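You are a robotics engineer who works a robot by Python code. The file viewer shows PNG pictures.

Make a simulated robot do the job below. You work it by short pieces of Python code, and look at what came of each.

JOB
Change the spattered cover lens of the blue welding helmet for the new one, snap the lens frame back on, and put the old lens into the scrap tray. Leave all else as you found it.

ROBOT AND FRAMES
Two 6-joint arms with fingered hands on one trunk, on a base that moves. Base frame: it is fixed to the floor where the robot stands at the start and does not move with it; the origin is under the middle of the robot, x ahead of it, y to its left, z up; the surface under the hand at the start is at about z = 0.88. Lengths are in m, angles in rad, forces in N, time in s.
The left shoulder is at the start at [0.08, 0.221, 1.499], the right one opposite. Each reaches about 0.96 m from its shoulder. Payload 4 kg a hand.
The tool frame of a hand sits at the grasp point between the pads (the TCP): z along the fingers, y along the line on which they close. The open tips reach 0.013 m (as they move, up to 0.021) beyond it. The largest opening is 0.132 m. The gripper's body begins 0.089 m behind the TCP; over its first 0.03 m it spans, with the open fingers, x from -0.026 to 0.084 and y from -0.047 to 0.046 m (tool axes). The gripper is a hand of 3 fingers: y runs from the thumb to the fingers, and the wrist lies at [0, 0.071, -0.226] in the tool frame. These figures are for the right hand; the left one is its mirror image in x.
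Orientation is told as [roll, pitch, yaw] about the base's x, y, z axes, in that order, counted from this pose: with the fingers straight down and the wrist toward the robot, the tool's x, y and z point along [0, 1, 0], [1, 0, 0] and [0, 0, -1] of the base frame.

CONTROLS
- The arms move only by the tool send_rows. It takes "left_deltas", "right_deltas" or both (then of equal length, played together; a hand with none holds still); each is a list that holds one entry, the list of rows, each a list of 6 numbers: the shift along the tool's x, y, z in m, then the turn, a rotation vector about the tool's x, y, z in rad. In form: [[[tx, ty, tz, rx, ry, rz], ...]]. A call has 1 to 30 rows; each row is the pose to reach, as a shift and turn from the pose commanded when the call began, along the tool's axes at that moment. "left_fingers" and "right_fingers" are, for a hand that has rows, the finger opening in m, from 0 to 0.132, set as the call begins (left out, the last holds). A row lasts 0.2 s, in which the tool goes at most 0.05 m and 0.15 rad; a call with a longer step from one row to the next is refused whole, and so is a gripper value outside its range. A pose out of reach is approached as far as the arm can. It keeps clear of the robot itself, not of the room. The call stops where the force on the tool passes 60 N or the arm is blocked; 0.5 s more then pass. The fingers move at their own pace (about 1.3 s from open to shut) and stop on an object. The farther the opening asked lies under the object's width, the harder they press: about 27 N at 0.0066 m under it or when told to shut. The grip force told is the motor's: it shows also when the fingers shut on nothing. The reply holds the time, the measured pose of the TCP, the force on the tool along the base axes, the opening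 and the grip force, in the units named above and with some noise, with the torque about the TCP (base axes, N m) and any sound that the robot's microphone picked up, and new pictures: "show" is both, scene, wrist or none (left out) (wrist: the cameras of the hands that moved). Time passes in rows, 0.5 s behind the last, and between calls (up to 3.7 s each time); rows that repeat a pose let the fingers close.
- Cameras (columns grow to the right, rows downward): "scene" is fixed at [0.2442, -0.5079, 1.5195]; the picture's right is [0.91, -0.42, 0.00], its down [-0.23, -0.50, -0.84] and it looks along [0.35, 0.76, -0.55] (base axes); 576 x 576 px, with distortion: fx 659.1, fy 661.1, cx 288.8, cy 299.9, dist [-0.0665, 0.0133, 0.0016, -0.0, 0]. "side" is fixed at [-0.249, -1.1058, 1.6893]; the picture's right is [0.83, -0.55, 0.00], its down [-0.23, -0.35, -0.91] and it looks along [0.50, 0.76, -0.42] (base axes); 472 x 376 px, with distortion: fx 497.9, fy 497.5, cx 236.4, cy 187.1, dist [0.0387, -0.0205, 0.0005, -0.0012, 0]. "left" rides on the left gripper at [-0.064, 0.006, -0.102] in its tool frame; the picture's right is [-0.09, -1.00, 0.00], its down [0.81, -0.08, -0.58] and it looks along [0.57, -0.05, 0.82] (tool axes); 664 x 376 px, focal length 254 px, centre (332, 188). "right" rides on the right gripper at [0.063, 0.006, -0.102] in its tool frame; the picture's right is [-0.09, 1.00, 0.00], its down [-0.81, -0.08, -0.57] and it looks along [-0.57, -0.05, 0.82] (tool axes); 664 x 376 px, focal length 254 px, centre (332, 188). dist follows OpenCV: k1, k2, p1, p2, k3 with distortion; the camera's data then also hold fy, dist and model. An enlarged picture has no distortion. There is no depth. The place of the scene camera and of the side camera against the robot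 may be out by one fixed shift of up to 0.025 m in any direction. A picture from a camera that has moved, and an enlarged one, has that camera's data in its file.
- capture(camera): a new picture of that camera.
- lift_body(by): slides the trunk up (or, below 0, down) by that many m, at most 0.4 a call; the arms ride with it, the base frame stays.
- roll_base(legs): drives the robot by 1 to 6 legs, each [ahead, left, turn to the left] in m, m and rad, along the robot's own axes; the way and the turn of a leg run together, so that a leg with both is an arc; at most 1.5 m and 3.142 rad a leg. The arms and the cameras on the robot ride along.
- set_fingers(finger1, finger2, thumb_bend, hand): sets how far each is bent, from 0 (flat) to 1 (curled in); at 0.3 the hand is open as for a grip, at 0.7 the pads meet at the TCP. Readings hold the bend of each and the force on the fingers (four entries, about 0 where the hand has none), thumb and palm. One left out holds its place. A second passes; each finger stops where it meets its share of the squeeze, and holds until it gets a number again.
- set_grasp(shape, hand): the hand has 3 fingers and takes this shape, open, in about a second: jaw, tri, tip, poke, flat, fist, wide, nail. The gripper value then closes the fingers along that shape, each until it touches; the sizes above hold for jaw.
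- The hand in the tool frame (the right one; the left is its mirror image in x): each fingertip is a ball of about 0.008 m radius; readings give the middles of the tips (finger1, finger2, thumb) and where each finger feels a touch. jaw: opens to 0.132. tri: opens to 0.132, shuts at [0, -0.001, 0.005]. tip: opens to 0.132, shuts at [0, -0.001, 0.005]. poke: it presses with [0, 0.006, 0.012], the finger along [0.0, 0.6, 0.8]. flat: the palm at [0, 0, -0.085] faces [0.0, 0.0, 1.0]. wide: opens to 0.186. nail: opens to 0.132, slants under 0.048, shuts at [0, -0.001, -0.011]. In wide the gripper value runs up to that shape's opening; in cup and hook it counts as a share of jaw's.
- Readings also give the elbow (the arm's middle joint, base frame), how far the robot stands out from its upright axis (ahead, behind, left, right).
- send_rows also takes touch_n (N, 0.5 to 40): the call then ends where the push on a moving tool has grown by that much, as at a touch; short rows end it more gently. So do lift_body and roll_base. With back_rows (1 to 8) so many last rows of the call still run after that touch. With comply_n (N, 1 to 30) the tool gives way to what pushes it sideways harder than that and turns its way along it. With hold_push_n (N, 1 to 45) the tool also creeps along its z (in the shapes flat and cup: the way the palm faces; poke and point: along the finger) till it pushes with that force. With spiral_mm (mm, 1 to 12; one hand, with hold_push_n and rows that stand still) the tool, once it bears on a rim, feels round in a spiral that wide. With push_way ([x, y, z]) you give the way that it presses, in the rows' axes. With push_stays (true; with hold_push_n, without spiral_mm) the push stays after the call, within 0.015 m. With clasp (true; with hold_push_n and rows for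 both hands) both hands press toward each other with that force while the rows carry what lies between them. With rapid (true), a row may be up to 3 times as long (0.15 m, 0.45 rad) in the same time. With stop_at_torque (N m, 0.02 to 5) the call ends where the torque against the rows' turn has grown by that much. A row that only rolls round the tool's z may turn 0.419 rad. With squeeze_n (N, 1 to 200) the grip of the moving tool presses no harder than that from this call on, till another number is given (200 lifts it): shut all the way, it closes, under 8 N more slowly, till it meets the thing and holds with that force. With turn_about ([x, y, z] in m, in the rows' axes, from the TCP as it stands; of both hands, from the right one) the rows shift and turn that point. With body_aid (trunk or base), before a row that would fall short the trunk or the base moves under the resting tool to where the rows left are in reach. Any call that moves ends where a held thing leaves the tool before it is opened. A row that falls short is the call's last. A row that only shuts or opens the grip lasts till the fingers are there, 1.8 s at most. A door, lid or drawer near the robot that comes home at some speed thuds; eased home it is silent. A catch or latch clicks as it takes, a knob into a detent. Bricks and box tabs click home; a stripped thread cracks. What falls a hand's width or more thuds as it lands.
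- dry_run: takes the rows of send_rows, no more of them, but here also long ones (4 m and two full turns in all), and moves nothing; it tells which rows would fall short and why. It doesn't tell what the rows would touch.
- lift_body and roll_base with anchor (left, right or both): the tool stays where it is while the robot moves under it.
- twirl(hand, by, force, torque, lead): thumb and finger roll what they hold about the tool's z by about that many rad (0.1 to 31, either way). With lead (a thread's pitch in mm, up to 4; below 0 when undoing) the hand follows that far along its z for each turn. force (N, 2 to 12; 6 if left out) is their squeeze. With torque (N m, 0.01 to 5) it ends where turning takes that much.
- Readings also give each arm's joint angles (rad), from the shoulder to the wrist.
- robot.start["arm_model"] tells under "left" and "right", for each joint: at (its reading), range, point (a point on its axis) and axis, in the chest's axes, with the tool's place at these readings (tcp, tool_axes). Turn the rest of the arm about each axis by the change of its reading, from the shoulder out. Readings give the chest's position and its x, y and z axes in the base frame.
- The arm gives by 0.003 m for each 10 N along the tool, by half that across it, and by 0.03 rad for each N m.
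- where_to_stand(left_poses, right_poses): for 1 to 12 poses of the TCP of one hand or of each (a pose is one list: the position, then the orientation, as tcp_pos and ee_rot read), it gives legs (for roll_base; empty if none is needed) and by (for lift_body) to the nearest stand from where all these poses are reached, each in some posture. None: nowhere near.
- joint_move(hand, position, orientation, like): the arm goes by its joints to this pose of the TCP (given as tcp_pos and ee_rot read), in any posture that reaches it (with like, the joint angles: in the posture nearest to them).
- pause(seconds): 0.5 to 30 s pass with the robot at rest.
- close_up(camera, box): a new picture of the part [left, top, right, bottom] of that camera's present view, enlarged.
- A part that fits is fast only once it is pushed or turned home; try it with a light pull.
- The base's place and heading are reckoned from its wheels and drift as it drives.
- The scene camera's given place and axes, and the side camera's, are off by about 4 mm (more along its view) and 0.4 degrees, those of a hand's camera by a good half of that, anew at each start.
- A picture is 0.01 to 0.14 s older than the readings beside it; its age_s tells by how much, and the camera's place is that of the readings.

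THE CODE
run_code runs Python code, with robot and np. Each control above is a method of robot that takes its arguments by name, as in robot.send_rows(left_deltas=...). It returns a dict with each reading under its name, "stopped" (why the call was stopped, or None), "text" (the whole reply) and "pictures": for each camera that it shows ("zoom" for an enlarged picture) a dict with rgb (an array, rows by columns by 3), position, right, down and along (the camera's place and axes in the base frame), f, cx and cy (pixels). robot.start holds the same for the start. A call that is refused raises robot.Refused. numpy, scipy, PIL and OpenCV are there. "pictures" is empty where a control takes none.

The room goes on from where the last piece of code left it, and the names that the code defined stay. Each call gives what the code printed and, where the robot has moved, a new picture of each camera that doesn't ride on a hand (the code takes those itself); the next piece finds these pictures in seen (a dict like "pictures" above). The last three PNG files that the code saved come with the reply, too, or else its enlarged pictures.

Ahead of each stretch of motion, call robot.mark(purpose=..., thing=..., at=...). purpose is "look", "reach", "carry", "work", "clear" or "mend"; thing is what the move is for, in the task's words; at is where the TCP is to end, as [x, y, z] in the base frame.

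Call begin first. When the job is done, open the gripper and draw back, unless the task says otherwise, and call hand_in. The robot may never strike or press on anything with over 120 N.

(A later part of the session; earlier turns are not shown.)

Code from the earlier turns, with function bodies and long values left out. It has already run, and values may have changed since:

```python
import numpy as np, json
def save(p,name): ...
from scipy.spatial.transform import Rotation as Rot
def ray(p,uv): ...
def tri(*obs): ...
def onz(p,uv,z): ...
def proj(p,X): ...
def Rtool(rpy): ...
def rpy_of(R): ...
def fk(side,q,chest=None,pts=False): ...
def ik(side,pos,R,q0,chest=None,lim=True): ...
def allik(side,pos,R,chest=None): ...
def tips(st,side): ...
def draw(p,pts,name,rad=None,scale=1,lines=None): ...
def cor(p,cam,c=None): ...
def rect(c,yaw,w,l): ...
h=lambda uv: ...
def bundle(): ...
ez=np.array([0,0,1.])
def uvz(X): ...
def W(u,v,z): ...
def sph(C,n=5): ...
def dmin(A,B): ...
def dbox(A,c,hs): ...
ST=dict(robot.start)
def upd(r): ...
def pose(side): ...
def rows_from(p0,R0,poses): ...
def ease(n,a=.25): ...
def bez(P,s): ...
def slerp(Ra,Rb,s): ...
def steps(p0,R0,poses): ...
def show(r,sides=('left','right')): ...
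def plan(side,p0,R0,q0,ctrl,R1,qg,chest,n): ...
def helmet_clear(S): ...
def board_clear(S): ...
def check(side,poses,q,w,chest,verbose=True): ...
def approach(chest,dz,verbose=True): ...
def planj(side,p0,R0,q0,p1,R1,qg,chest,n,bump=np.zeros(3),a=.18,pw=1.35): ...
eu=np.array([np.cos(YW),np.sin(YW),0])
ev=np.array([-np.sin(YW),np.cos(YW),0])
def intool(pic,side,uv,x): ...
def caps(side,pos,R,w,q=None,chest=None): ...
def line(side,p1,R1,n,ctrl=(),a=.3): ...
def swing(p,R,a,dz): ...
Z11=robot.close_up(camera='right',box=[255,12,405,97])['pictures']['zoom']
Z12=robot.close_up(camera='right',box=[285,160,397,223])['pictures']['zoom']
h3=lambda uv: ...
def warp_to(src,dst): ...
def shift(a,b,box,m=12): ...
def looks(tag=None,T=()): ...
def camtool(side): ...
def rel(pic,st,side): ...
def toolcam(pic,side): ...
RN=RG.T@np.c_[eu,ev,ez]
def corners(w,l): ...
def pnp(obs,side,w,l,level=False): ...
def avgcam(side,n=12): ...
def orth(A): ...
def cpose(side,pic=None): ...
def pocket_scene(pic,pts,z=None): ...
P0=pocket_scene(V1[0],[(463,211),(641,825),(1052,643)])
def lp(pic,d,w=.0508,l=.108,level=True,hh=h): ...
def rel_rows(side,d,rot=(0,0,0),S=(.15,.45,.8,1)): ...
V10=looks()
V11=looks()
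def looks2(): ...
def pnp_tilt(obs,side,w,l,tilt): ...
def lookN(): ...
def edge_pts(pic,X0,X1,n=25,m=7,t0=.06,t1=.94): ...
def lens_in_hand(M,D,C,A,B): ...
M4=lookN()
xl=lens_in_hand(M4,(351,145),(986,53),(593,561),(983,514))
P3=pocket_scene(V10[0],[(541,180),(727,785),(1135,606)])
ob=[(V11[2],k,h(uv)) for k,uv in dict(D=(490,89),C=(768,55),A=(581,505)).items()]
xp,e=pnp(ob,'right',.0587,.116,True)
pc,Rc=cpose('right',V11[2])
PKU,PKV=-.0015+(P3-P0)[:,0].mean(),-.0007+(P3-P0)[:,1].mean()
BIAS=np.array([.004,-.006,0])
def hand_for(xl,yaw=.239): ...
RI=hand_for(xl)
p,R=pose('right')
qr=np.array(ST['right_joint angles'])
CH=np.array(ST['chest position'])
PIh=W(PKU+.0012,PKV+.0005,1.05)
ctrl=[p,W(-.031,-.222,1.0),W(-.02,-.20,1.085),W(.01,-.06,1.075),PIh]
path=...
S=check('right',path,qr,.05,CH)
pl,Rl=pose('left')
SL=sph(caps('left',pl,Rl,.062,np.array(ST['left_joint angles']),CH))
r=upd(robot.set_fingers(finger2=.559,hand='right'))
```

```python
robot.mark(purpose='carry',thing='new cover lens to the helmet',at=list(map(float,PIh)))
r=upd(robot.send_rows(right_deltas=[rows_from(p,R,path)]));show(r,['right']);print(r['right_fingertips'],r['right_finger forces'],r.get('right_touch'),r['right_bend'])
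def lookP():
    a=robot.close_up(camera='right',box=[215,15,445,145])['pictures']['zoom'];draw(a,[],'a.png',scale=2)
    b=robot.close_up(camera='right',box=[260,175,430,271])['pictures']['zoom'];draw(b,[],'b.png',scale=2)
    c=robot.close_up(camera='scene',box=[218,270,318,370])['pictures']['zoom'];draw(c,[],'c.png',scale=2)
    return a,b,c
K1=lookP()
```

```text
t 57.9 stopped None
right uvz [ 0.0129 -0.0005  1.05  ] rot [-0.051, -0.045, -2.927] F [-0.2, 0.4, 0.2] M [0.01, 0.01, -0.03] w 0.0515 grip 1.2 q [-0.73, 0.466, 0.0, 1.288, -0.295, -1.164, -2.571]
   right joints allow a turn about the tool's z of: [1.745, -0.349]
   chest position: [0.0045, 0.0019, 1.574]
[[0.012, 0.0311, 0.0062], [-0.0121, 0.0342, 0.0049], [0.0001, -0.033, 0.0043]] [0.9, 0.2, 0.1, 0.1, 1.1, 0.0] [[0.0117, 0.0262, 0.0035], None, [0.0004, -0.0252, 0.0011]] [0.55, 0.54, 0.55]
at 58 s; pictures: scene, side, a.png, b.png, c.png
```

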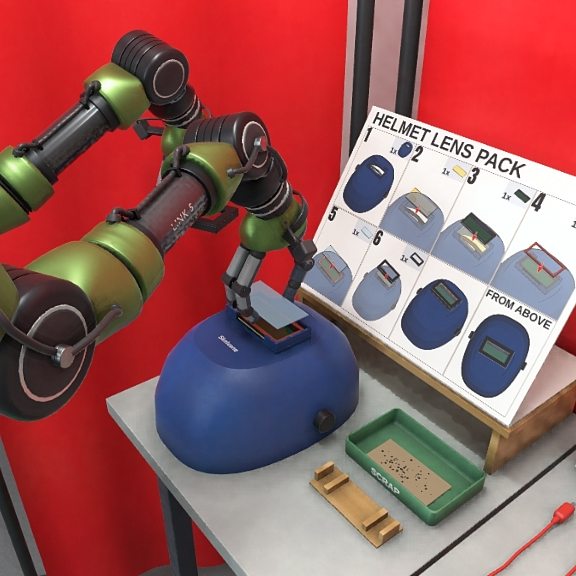

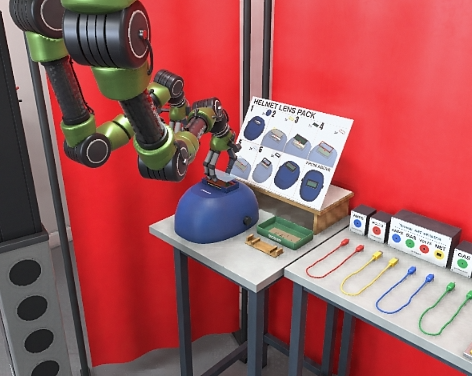

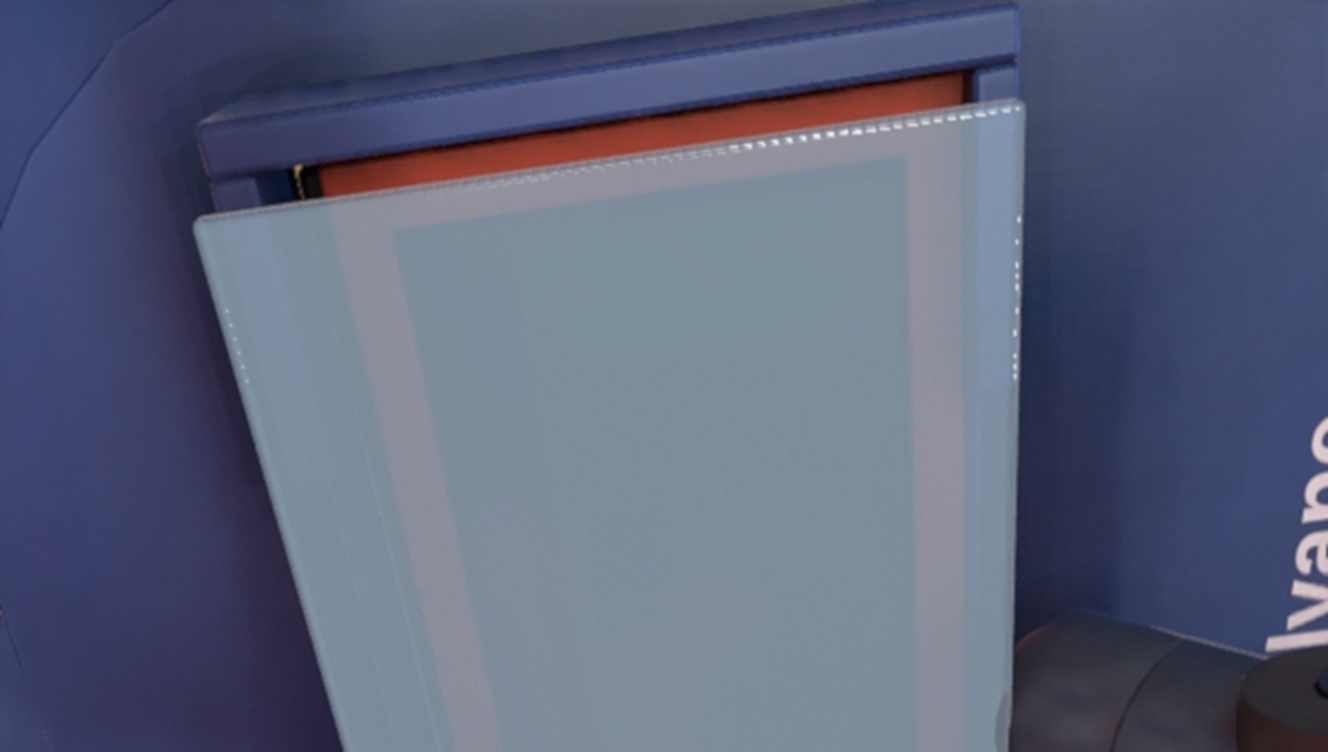

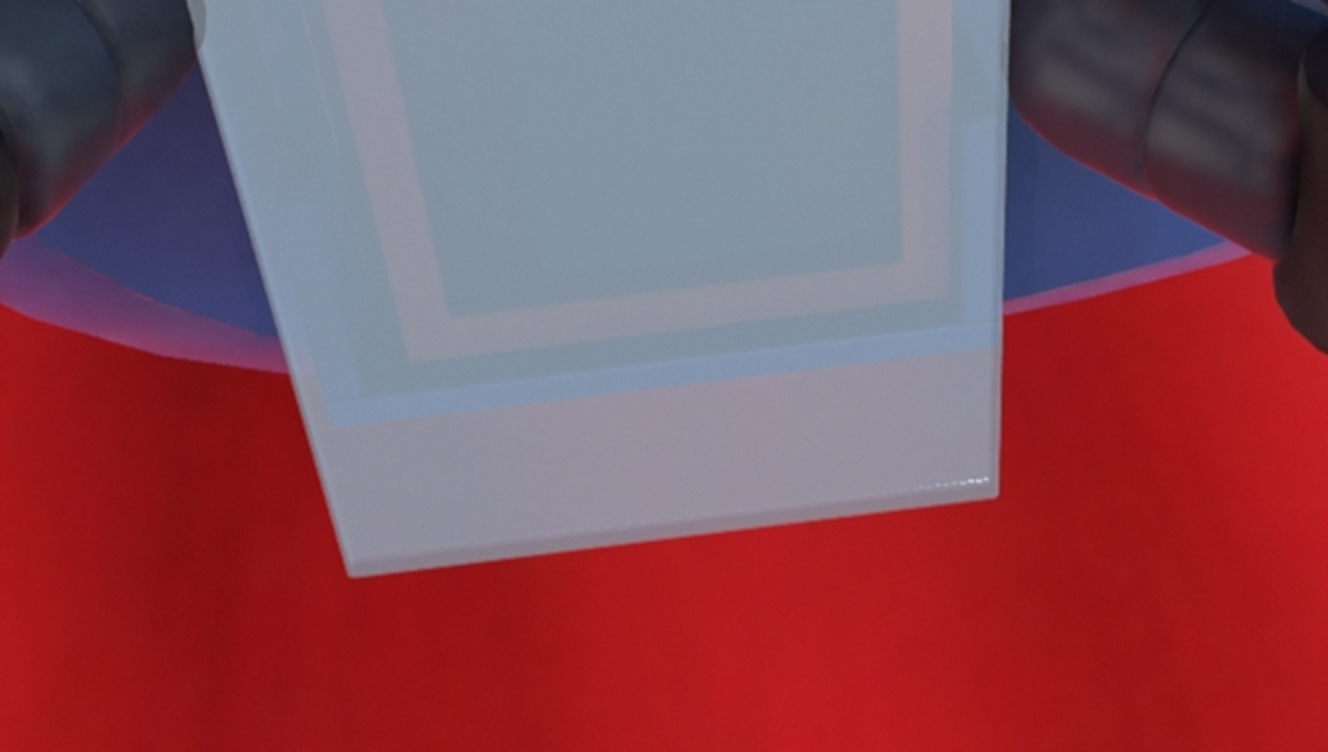

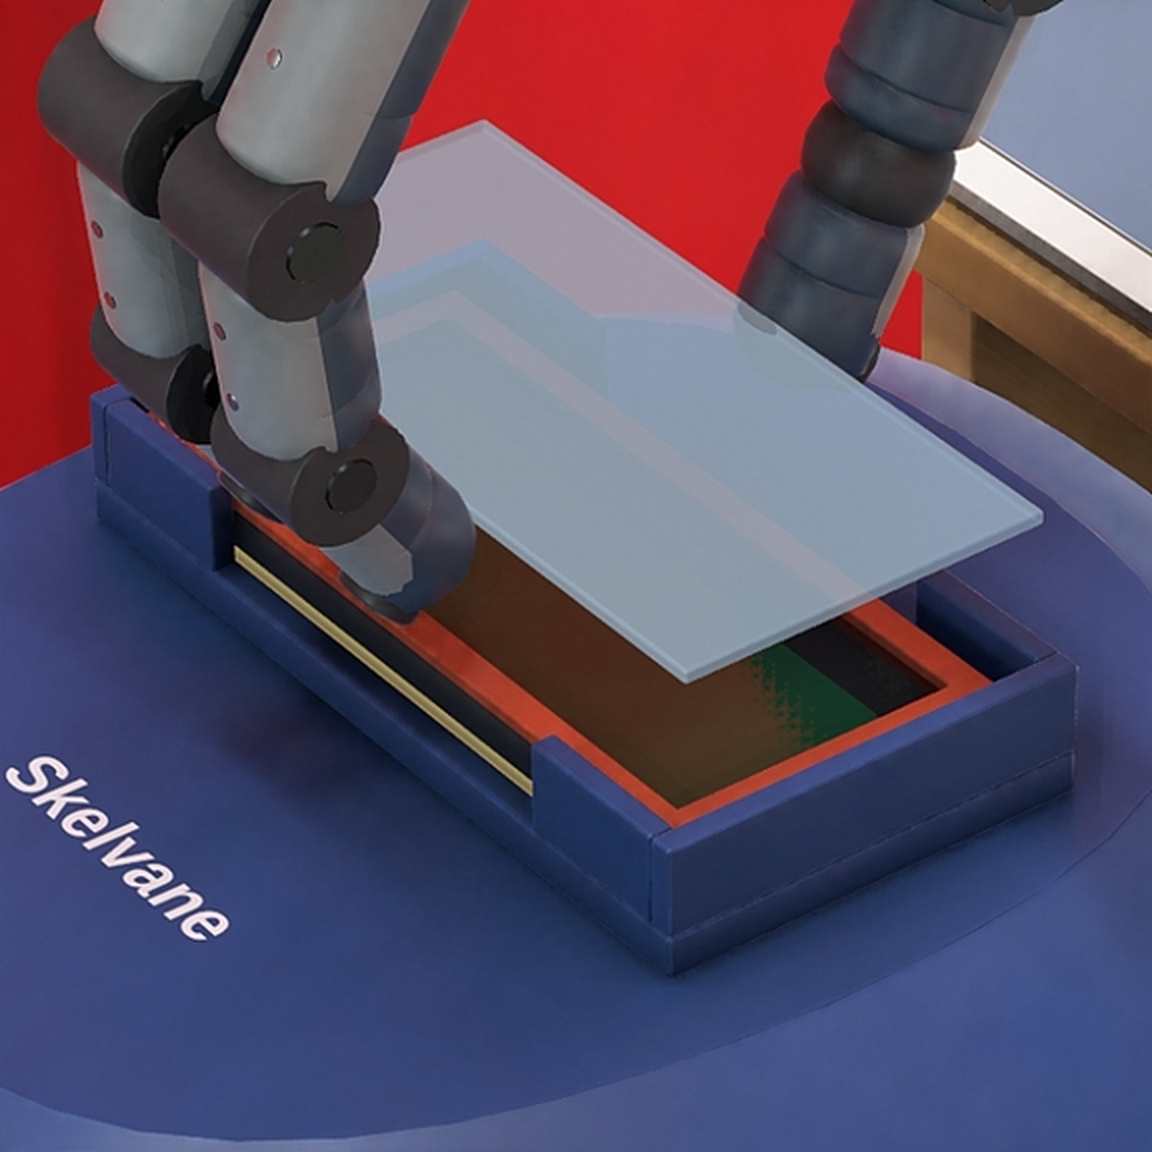

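```python
def offs(K,L,P):
    xl,e1=pnp([(K[0 if k in'CD' else 1],k,h(uv)) for k,uv in L.items()],'right',.0508,.108)
    _,R=pose('right');t=Rot.from_matrix((R@RN).T@np.c_[eu,ev,ez]).as_rotvec()+BIAS
    xp,e2=pnp_tilt([(K[0 if k in'CD' else 1],k,h(uv)) for k,uv in P.items()],'right',.0586,.116,t)
    Rp=Rot.from_rotvec([t[0],t[1],xp[3]]).as_matrix()
    print('lens',xl,round(e1,2),'pocket',xp,t,round(e2,2))
    d=Rp.T@(xl[:3]-xp[:3]);a=Rot.from_matrix(Rp.T@Rot.from_rotvec(xl[3:]).as_matrix()).as_rotvec()
    print('lens rel pocket',d,a);return d,a
d1,a1=offs(K1,dict(D=(192,218),C=(1027,98),A=(348,578),B=(999,496)),dict(D=(196,123),C=(1020,2),A=(335,427)))
sp=np.array([uvz(onz(cor(K1[2],'scene'),h(uv),1.029)) for uv in [(484,238),(669,843),(1077,664),(90,395)]]);print('pocket',sp,(sp[0]+sp[1])/2)
for dz in (d1[2]-.001,d1[2],d1[2]+.001):
    sl=np.array([uvz(onz(cor(K1[2],'scene'),h(uv),1.029+dz)) for uv in [(485,119),(686,676),(1044,514)]]);print(dz,(sl[0]+sl[1])/2-(sp[0]+sp[1])/2,'yaw',np.arctan2(*(sl[2]-sl[0])[[0,1]]*[1,-1])-np.arctan2(*(sp[2]-sp[0])[[0,1]]*[1,-1]))
K1s=robot.close_up(camera='side',box=[182,155,261,218])['pictures']['zoom'];draw(K1s,[],'a.png',scale=3)
```

```text
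lens [-0.0014 -0.0007 -0.0009 -0.0496 -0.0559  0.0256] 0.79 pocket [-0.0012 -0.0007 -0.0221  0.028 ] [-0.0473 -0.0506  0.0155] 0.48
lens rel pocket [ 0.0008 -0.001   0.0212] [-0.0024 -0.0052 -0.0025]
pocket [[ 0.0406  0.059   1.029 ]
 [-0.0166 -0.0561  1.029 ]
 [ 0.0413 -0.057   1.029 ]
 [-0.0182  0.0587  1.029 ]] [0.012  0.0014 1.029 ]
0.02018056134381196 [ 0.0007 -0.0012  0.0202] yaw -0.0039104789756317804
0.021180561343811962 [-0.0002 -0.0024  0.0212] yaw -0.003910478975632547
0.022180561343811963 [-0.0011 -0.0036  0.0222] yaw -0.003910478975631265
at 58 s; pictures: a.png
```

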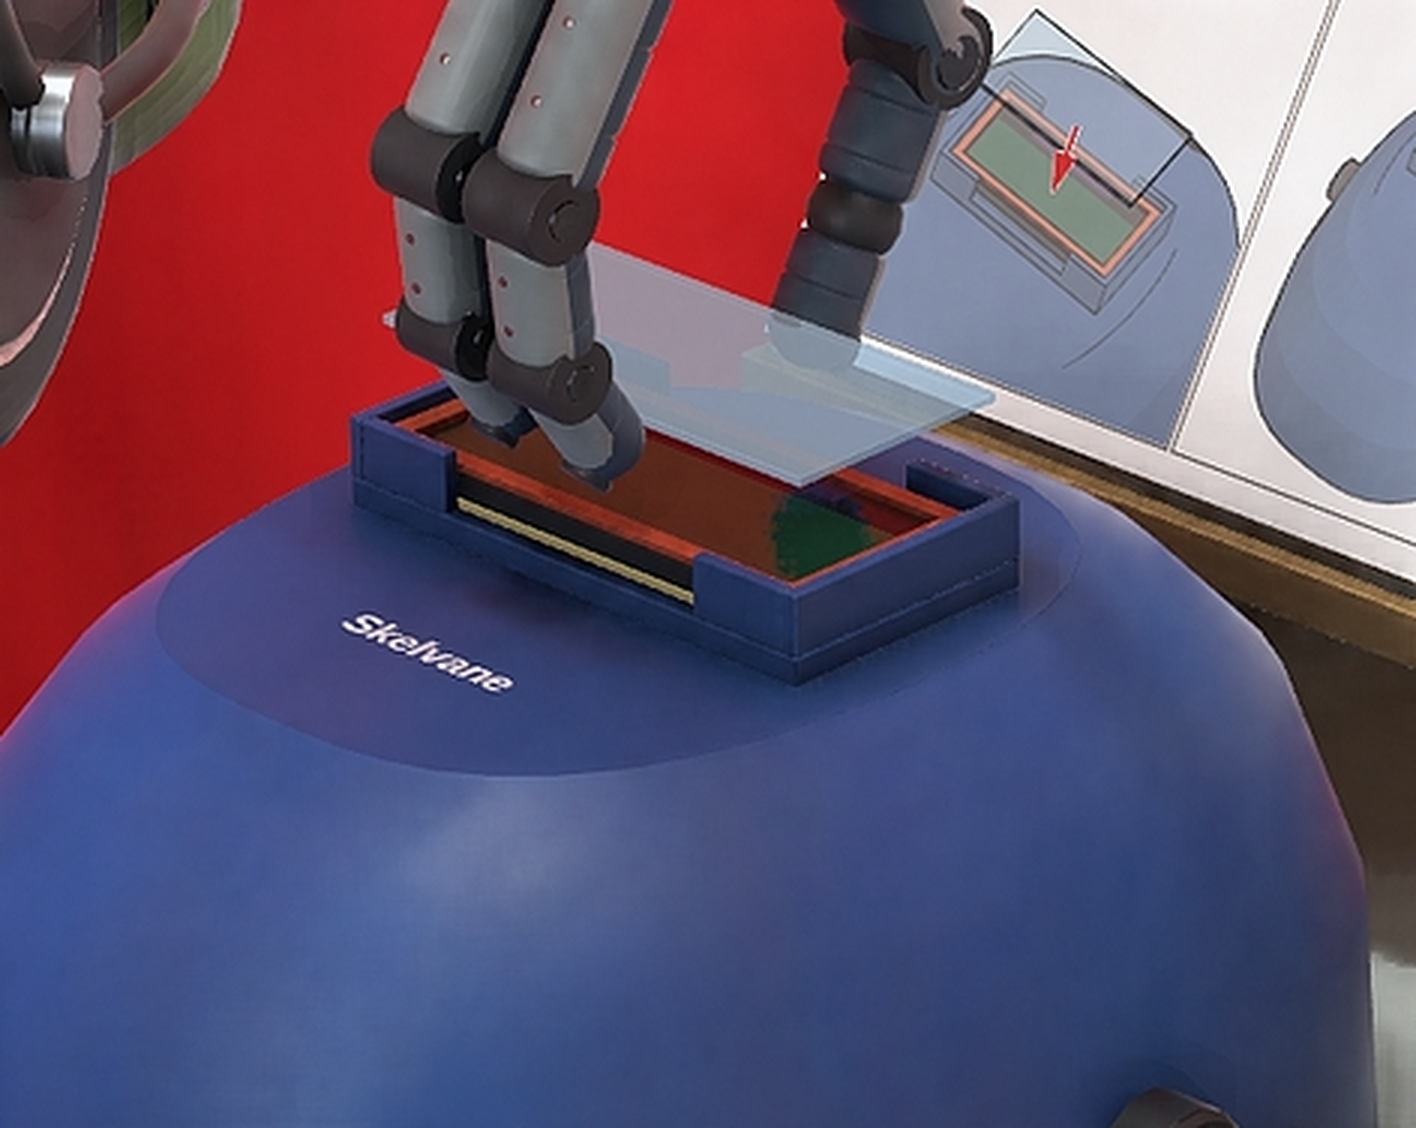

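```python
robot.mark(purpose='carry',thing='new cover lens into the pocket',at=list(map(float,W(.012,.0004,1.033))))
r=upd(robot.send_rows(right_deltas=[rel_rows('right',-.0007*eu+.0009*ev-.0168*ez,.002*eu+.004*ev+.003*ez,S=(.12,.36,.64,.88,1))]));show(r,['right']);print(r['right_finger forces'],r.get('right_touch'))
K2=lookP()
```

```text
t 59.3 stopped None
right uvz [0.0117 0.001  1.0334] rot [-0.049, -0.047, -2.928] F [0.0, 0.8, -0.5] M [0.0, -0.03, 0.0] w 0.0515 grip 1.4 q [-0.731, 0.463, 0.0, 1.246, -0.302, -1.124, -2.555]
   right joints allow a turn about the tool's z of: [1.571, -0.349]
   chest position: [0.0045, 0.0018, 1.574]
[0.9, 0.2, 0.0, 0.0, 1.2, 0.0] [[0.0113, 0.0256, 0.0036], None, [-0.0001, -0.0248, 0.0026]]
at 59 s; pictures: scene, side, a.png, b.png, c.png
```

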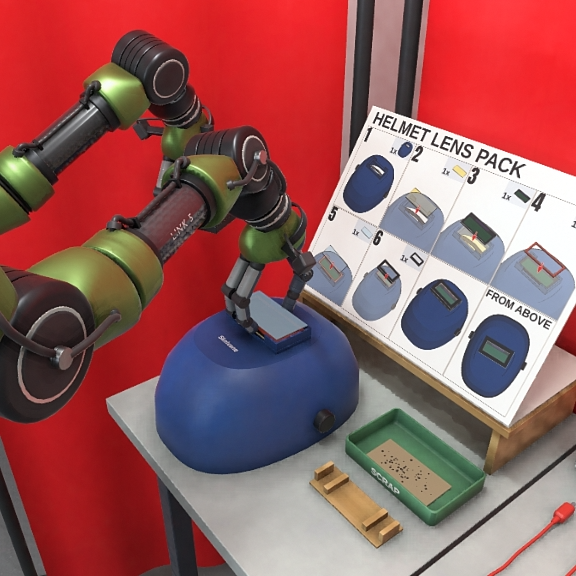

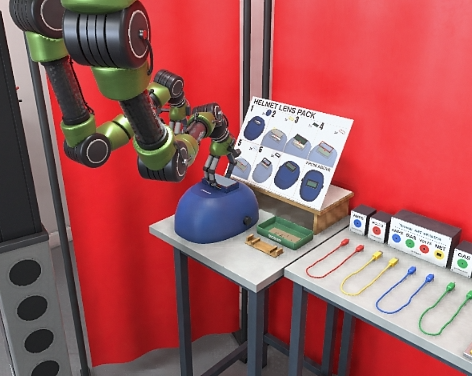

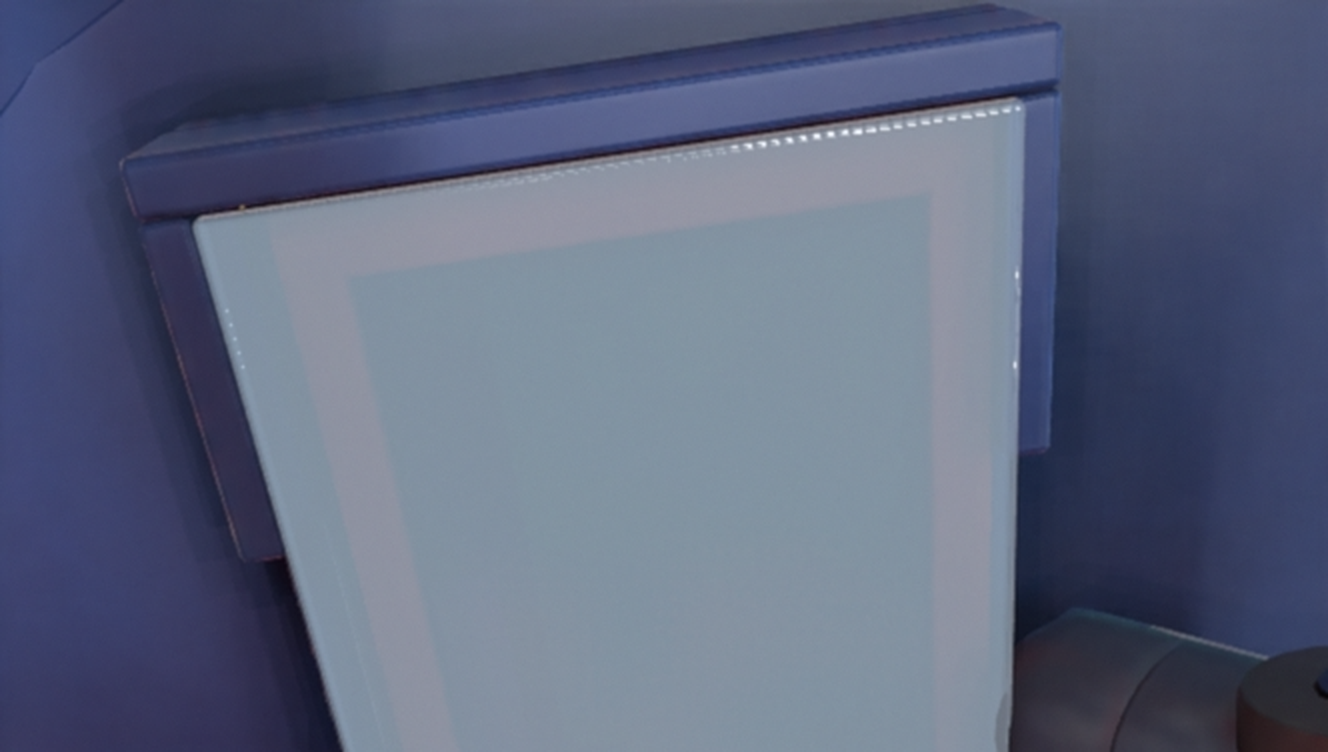

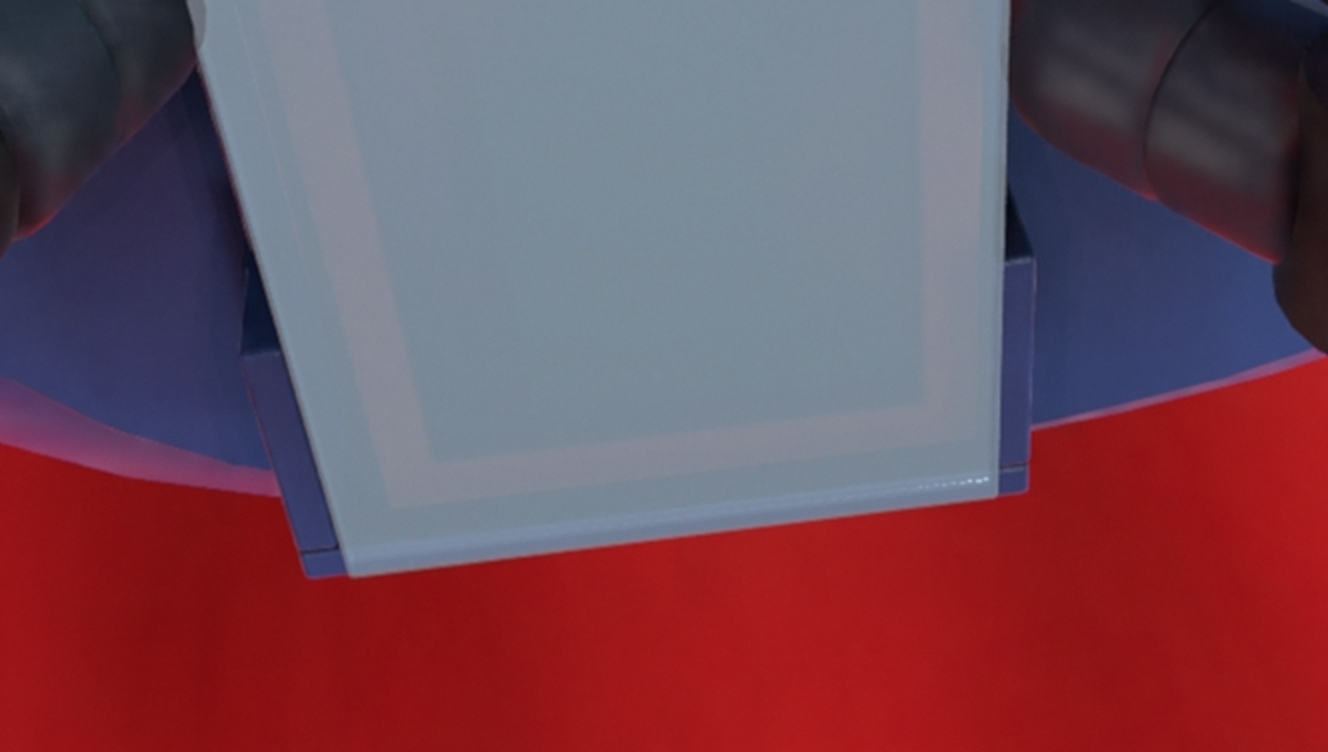

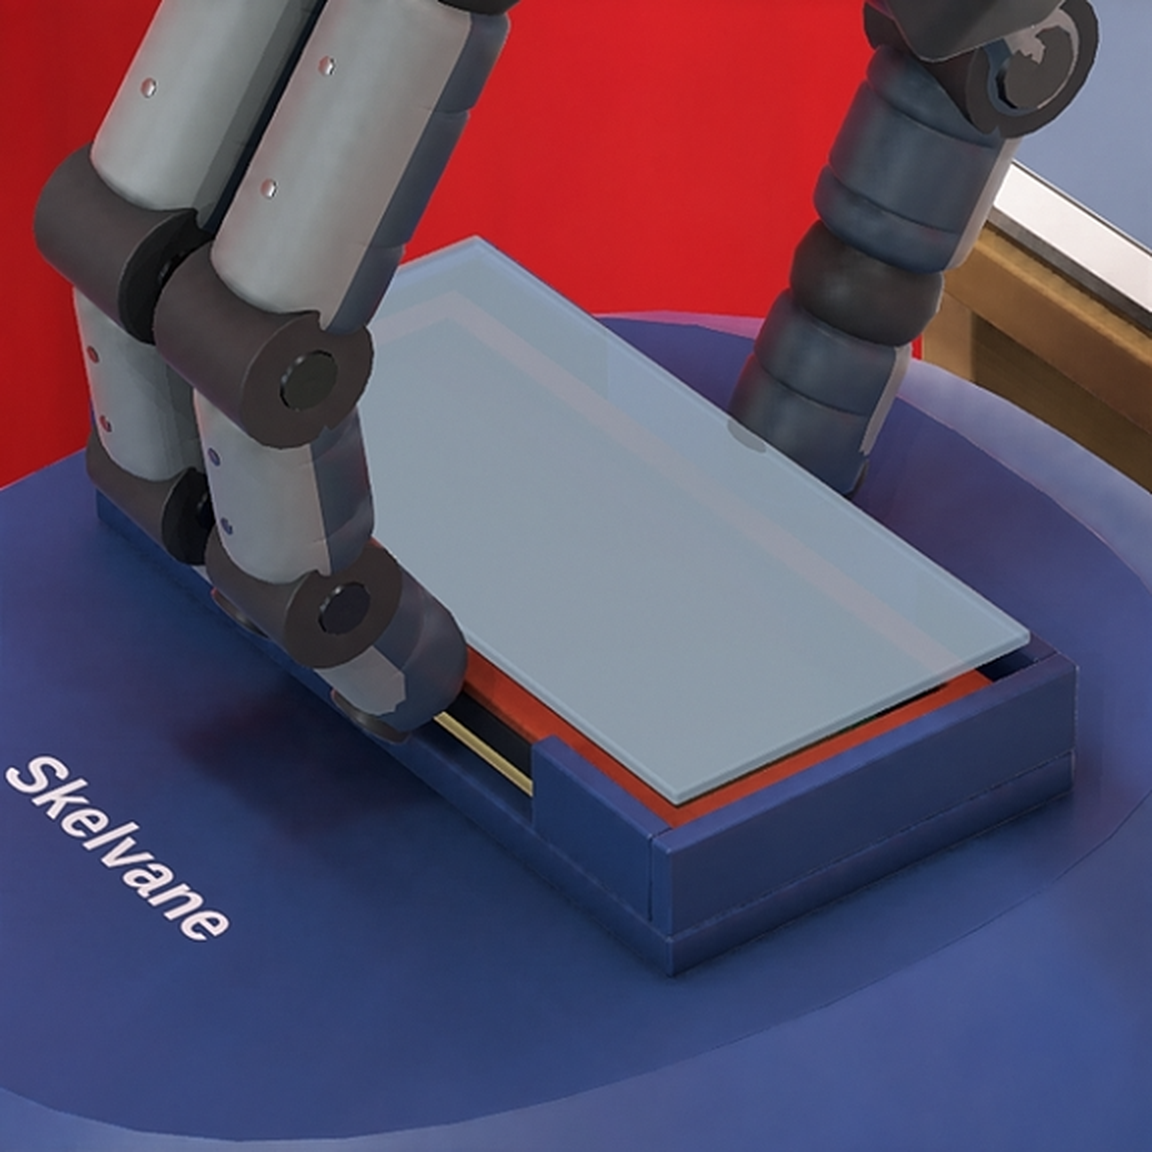

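```python
d2,a2=offs(K2,dict(D=(192,218),C=(1027,98),A=(348,578),B=(999,496)),dict(D=(119,160),C=(1063,22),A=(305,579),B=(1029,491)))
for dz in (.003,.0035,.004,.0045):
    sl=np.array([uvz(onz(cor(K2[2],'scene'),h(uv),1.029+dz)) for uv in [(475,235),(677,798),(1031,635)]]);print(dz,(sl[0]+sl[1])/2-(sp[0]+sp[1])/2,'yaw',np.arctan2(*(sl[2]-sl[0])[[0,1]]*[1,-1])-np.arctan2(*(sp[2]-sp[0])[[0,1]]*[1,-1]))
# reference: old lens seated, same method
xo,_=pnp([(Z11,'D',h((168,290))),(Z11,'C',h((1069,177))),(Z12,'A',h((279,591))),(Z12,'B',h((1096,520)))],'right',.0508,.108,True)
xq,_=pnp([(Z11,'D',h((81,222))),(Z11,'C',h((1141,85))),(Z12,'A',h((227,652))),(Z12,'B',h((1161,571)))],'right',.0586,.116,True)
print('seated ref',xo-xq)
# corner gaps on the plane of the lens / wall tops, hand camera
def onplane(pic,uv,x,t):
    o,d=ray(toolcam(pic,'right'),h(uv));Rp=RN@Rot.from_rotvec(t).as_matrix();o=Rp.T@(o-RN@x);d=Rp.T@d
    return lambda z:o+d*(z-o[2])/d[2]
K2s=robot.close_up(camera='side',box=[182,155,261,218])['pictures']['zoom'];draw(K2s,[],'a.png',scale=3)
```

```text
lens [-0.0014 -0.0007 -0.0009 -0.0496 -0.0559  0.0256] 0.79 pocket [-0.0006 -0.     -0.0055  0.0266] [-0.0454 -0.0526  0.0166] 1.6
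lens rel pocket [-0.0006 -0.0009  0.0045] [-0.0043 -0.0032 -0.001 ]
0.003 [0.     0.0001 0.003 ] yaw -0.00034388836141829165
0.0035 [-0.0004 -0.0005  0.0035] yaw -0.0003438883614179022
0.004 [-0.0008 -0.0011  0.004 ] yaw -0.00034388836141777384
0.0045 [-0.0012 -0.0017  0.0045] yaw -0.00034388836141936285
seated ref [-0.     -0.0002 -0.0005 -0.0001  0.0001 -0.0003]
at 59 s; pictures: a.png
```

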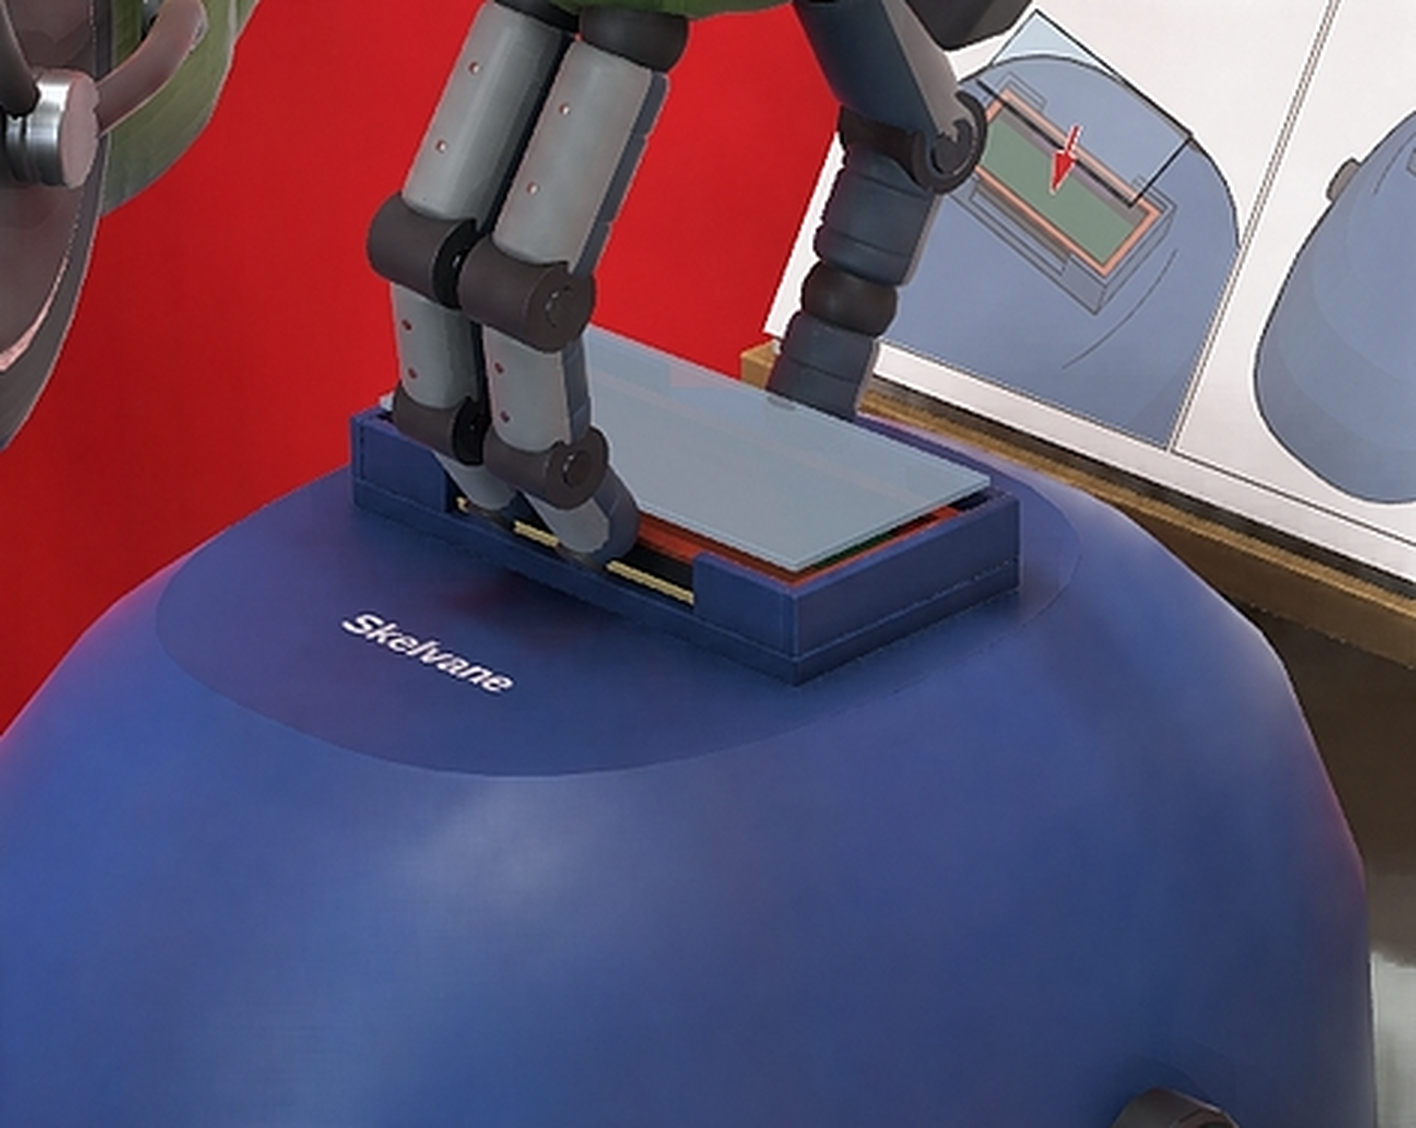

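```python
robot.mark(purpose='carry',thing='new cover lens into the pocket',at=list(map(float,W(.0122,.0012,1.0293))))
_,R=pose('right')
rows=[list(map(float,np.r_[R.T@(.0005*eu+.0005*ev-z*ez),0,0,0])) for z in (.0006,.0016,.0028,.004)]
r=upd(robot.send_rows(right_deltas=[rows],touch_n=4));show(r,['right']);print(r['right_finger forces'],r.get('right_touch'))
K3=lookP()
```

```text
t 60.6 stopped None
right uvz [0.0112 0.0016 1.0302] rot [-0.049, -0.049, -2.928] F [-0.2, 0.4, 0.2] M [0.0, -0.02, 0.0] w 0.0513 grip 1.0 q [-0.733, 0.466, 0.0, 1.229, -0.304, -1.112, -2.55]
   right joints allow a turn about the tool's z of: [1.571, -0.349]
   chest position: [0.0045, 0.0018, 1.574]
[0.9, 0.2, 0.1, 0.1, 0.9, 0.0] [[0.0112, 0.0256, 0.0049], None, [0.0004, -0.0245, 0.0021]]
at 61 s; pictures: scene, side, a.png, b.png, c.png
```

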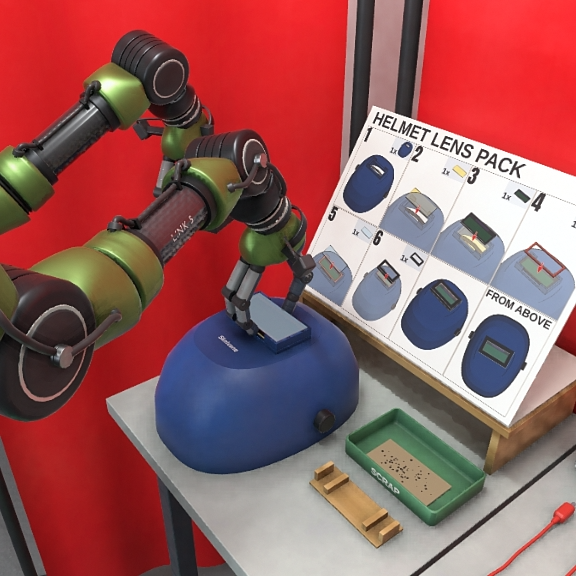

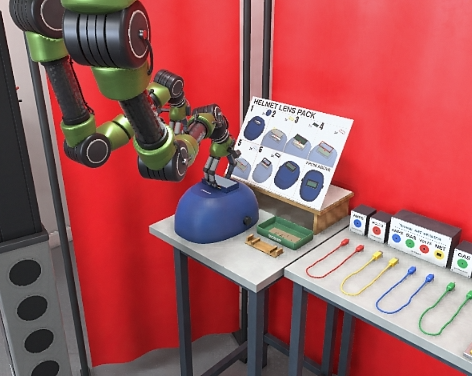

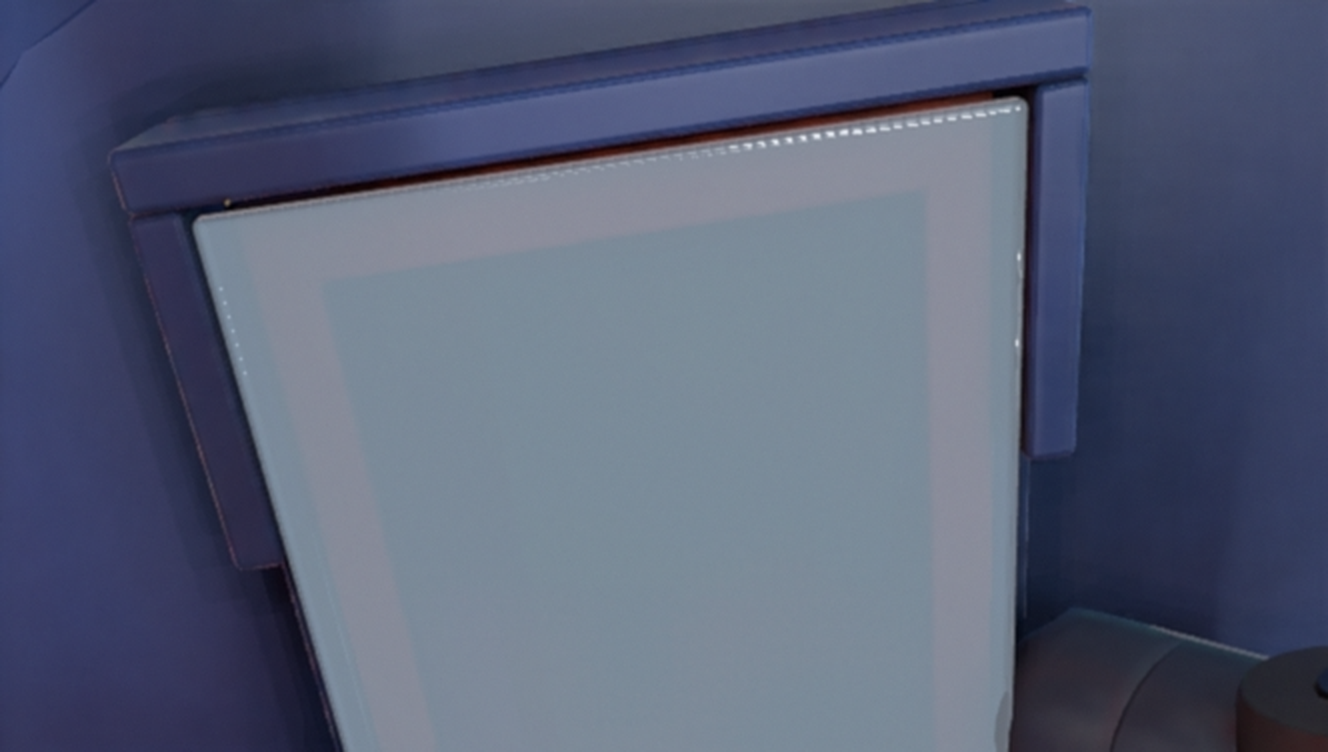

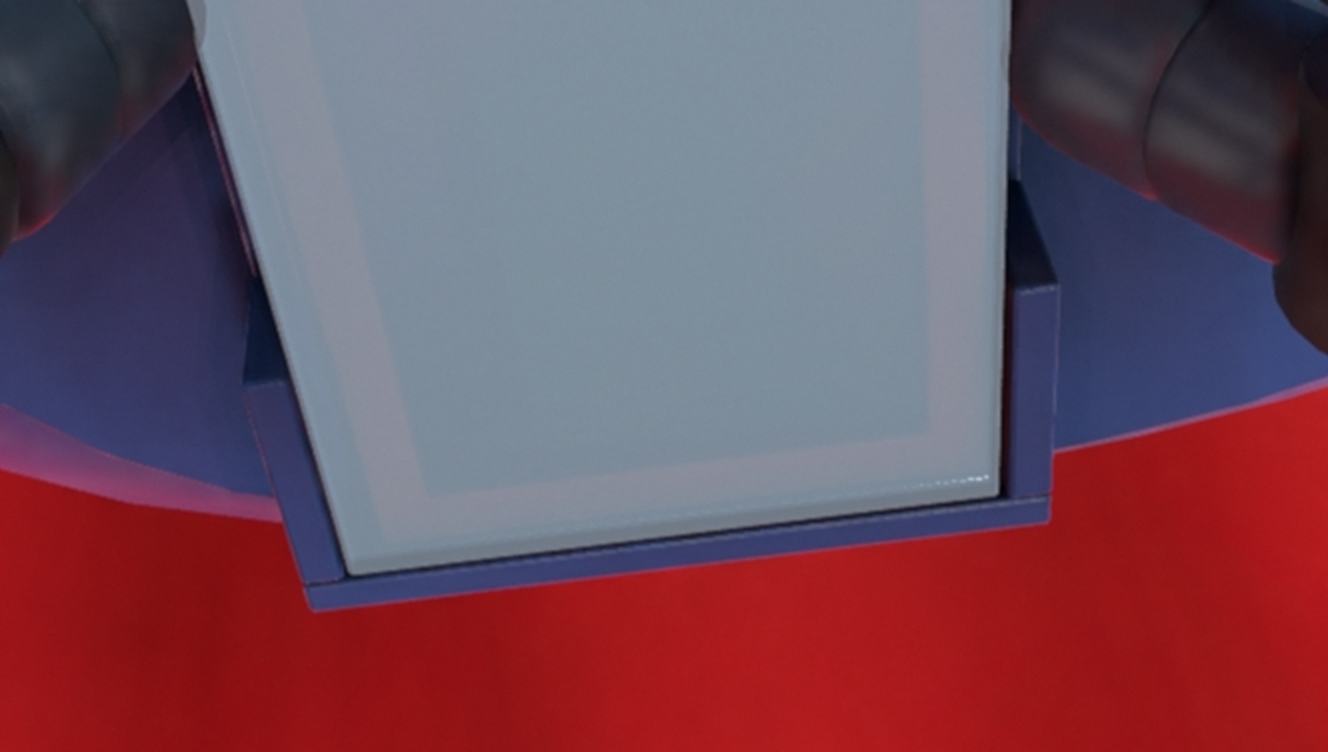

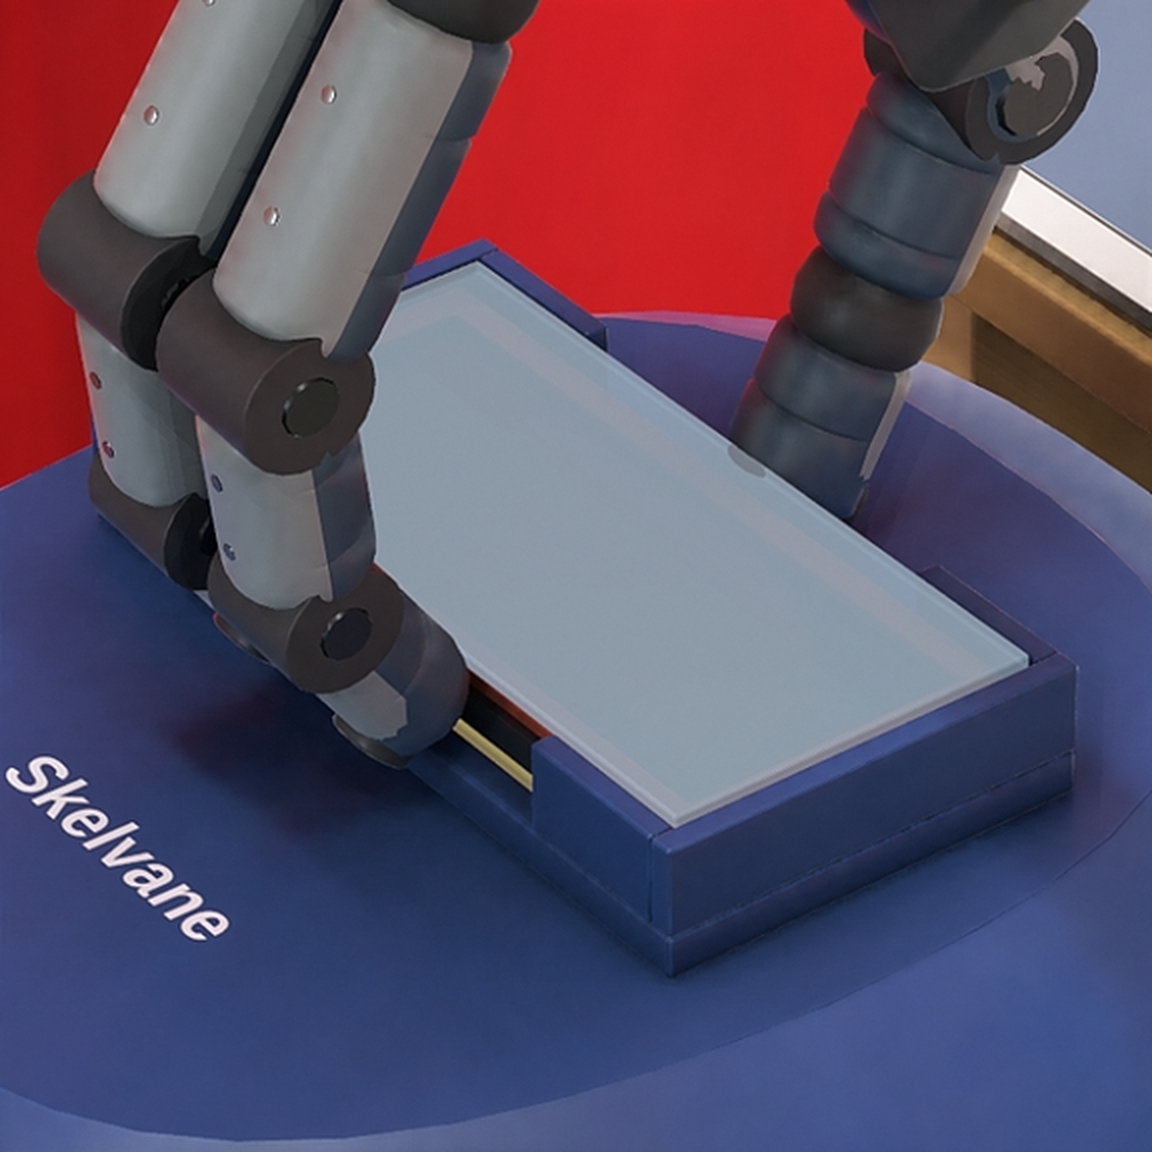

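```python
robot.mark(purpose='clear',thing='new cover lens',at=list(map(float,W(.012,.001,1.062))))
_,R=pose('right')
rows=[list(map(float,np.r_[R.T@(z*ez),0,0,0])) for z in (0,.002,.009,.02,.032)]
r=upd(robot.send_rows(right_deltas=[rows],right_fingers=.068));show(r);print(r['right_finger forces'],r.get('right_touch'))
K4a=robot.close_up(camera='right',box=[240,5,420,107])['pictures']['zoom'];draw(K4a,[],'a.png',scale=2)
K4s=robot.close_up(camera='side',box=[182,155,261,218])['pictures']['zoom'];draw(K4s,[],'b.png',scale=3)
K4c=robot.close_up(camera='scene',box=[218,270,318,370])['pictures']['zoom'];draw(K4c,[],'c.png',scale=2)
```

```text
t 63.0 stopped None
left uvz [0.0228 0.2107 1.1042] rot [-0.008, -0.001, -2.453] F [0.9, -0.6, 0.0] M [-0.03, 0.01, -0.03] w 0.0603 grip 26.9 q [0.279, 0.084, 0.0, 1.981, -0.269, -1.414, -2.78]
right uvz [0.0111 0.0013 1.0605] rot [-0.049, -0.047, -2.928] F [0.1, -0.1, -0.4] M [-0.02, 0.03, 0.0] w 0.0674 grip 0.0 q [-0.733, 0.469, 0.0, 1.314, -0.293, -1.196, -2.578]
   right joints allow a turn about the tool's z of: [1.92, -0.349]
   chest position: [0.0044, 0.0018, 1.574]
[0.0, 0.0, 0.1, 0.0, 0.0, 0.1] None
at 63 s; pictures: scene, side, a.png, b.png, c.png
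```

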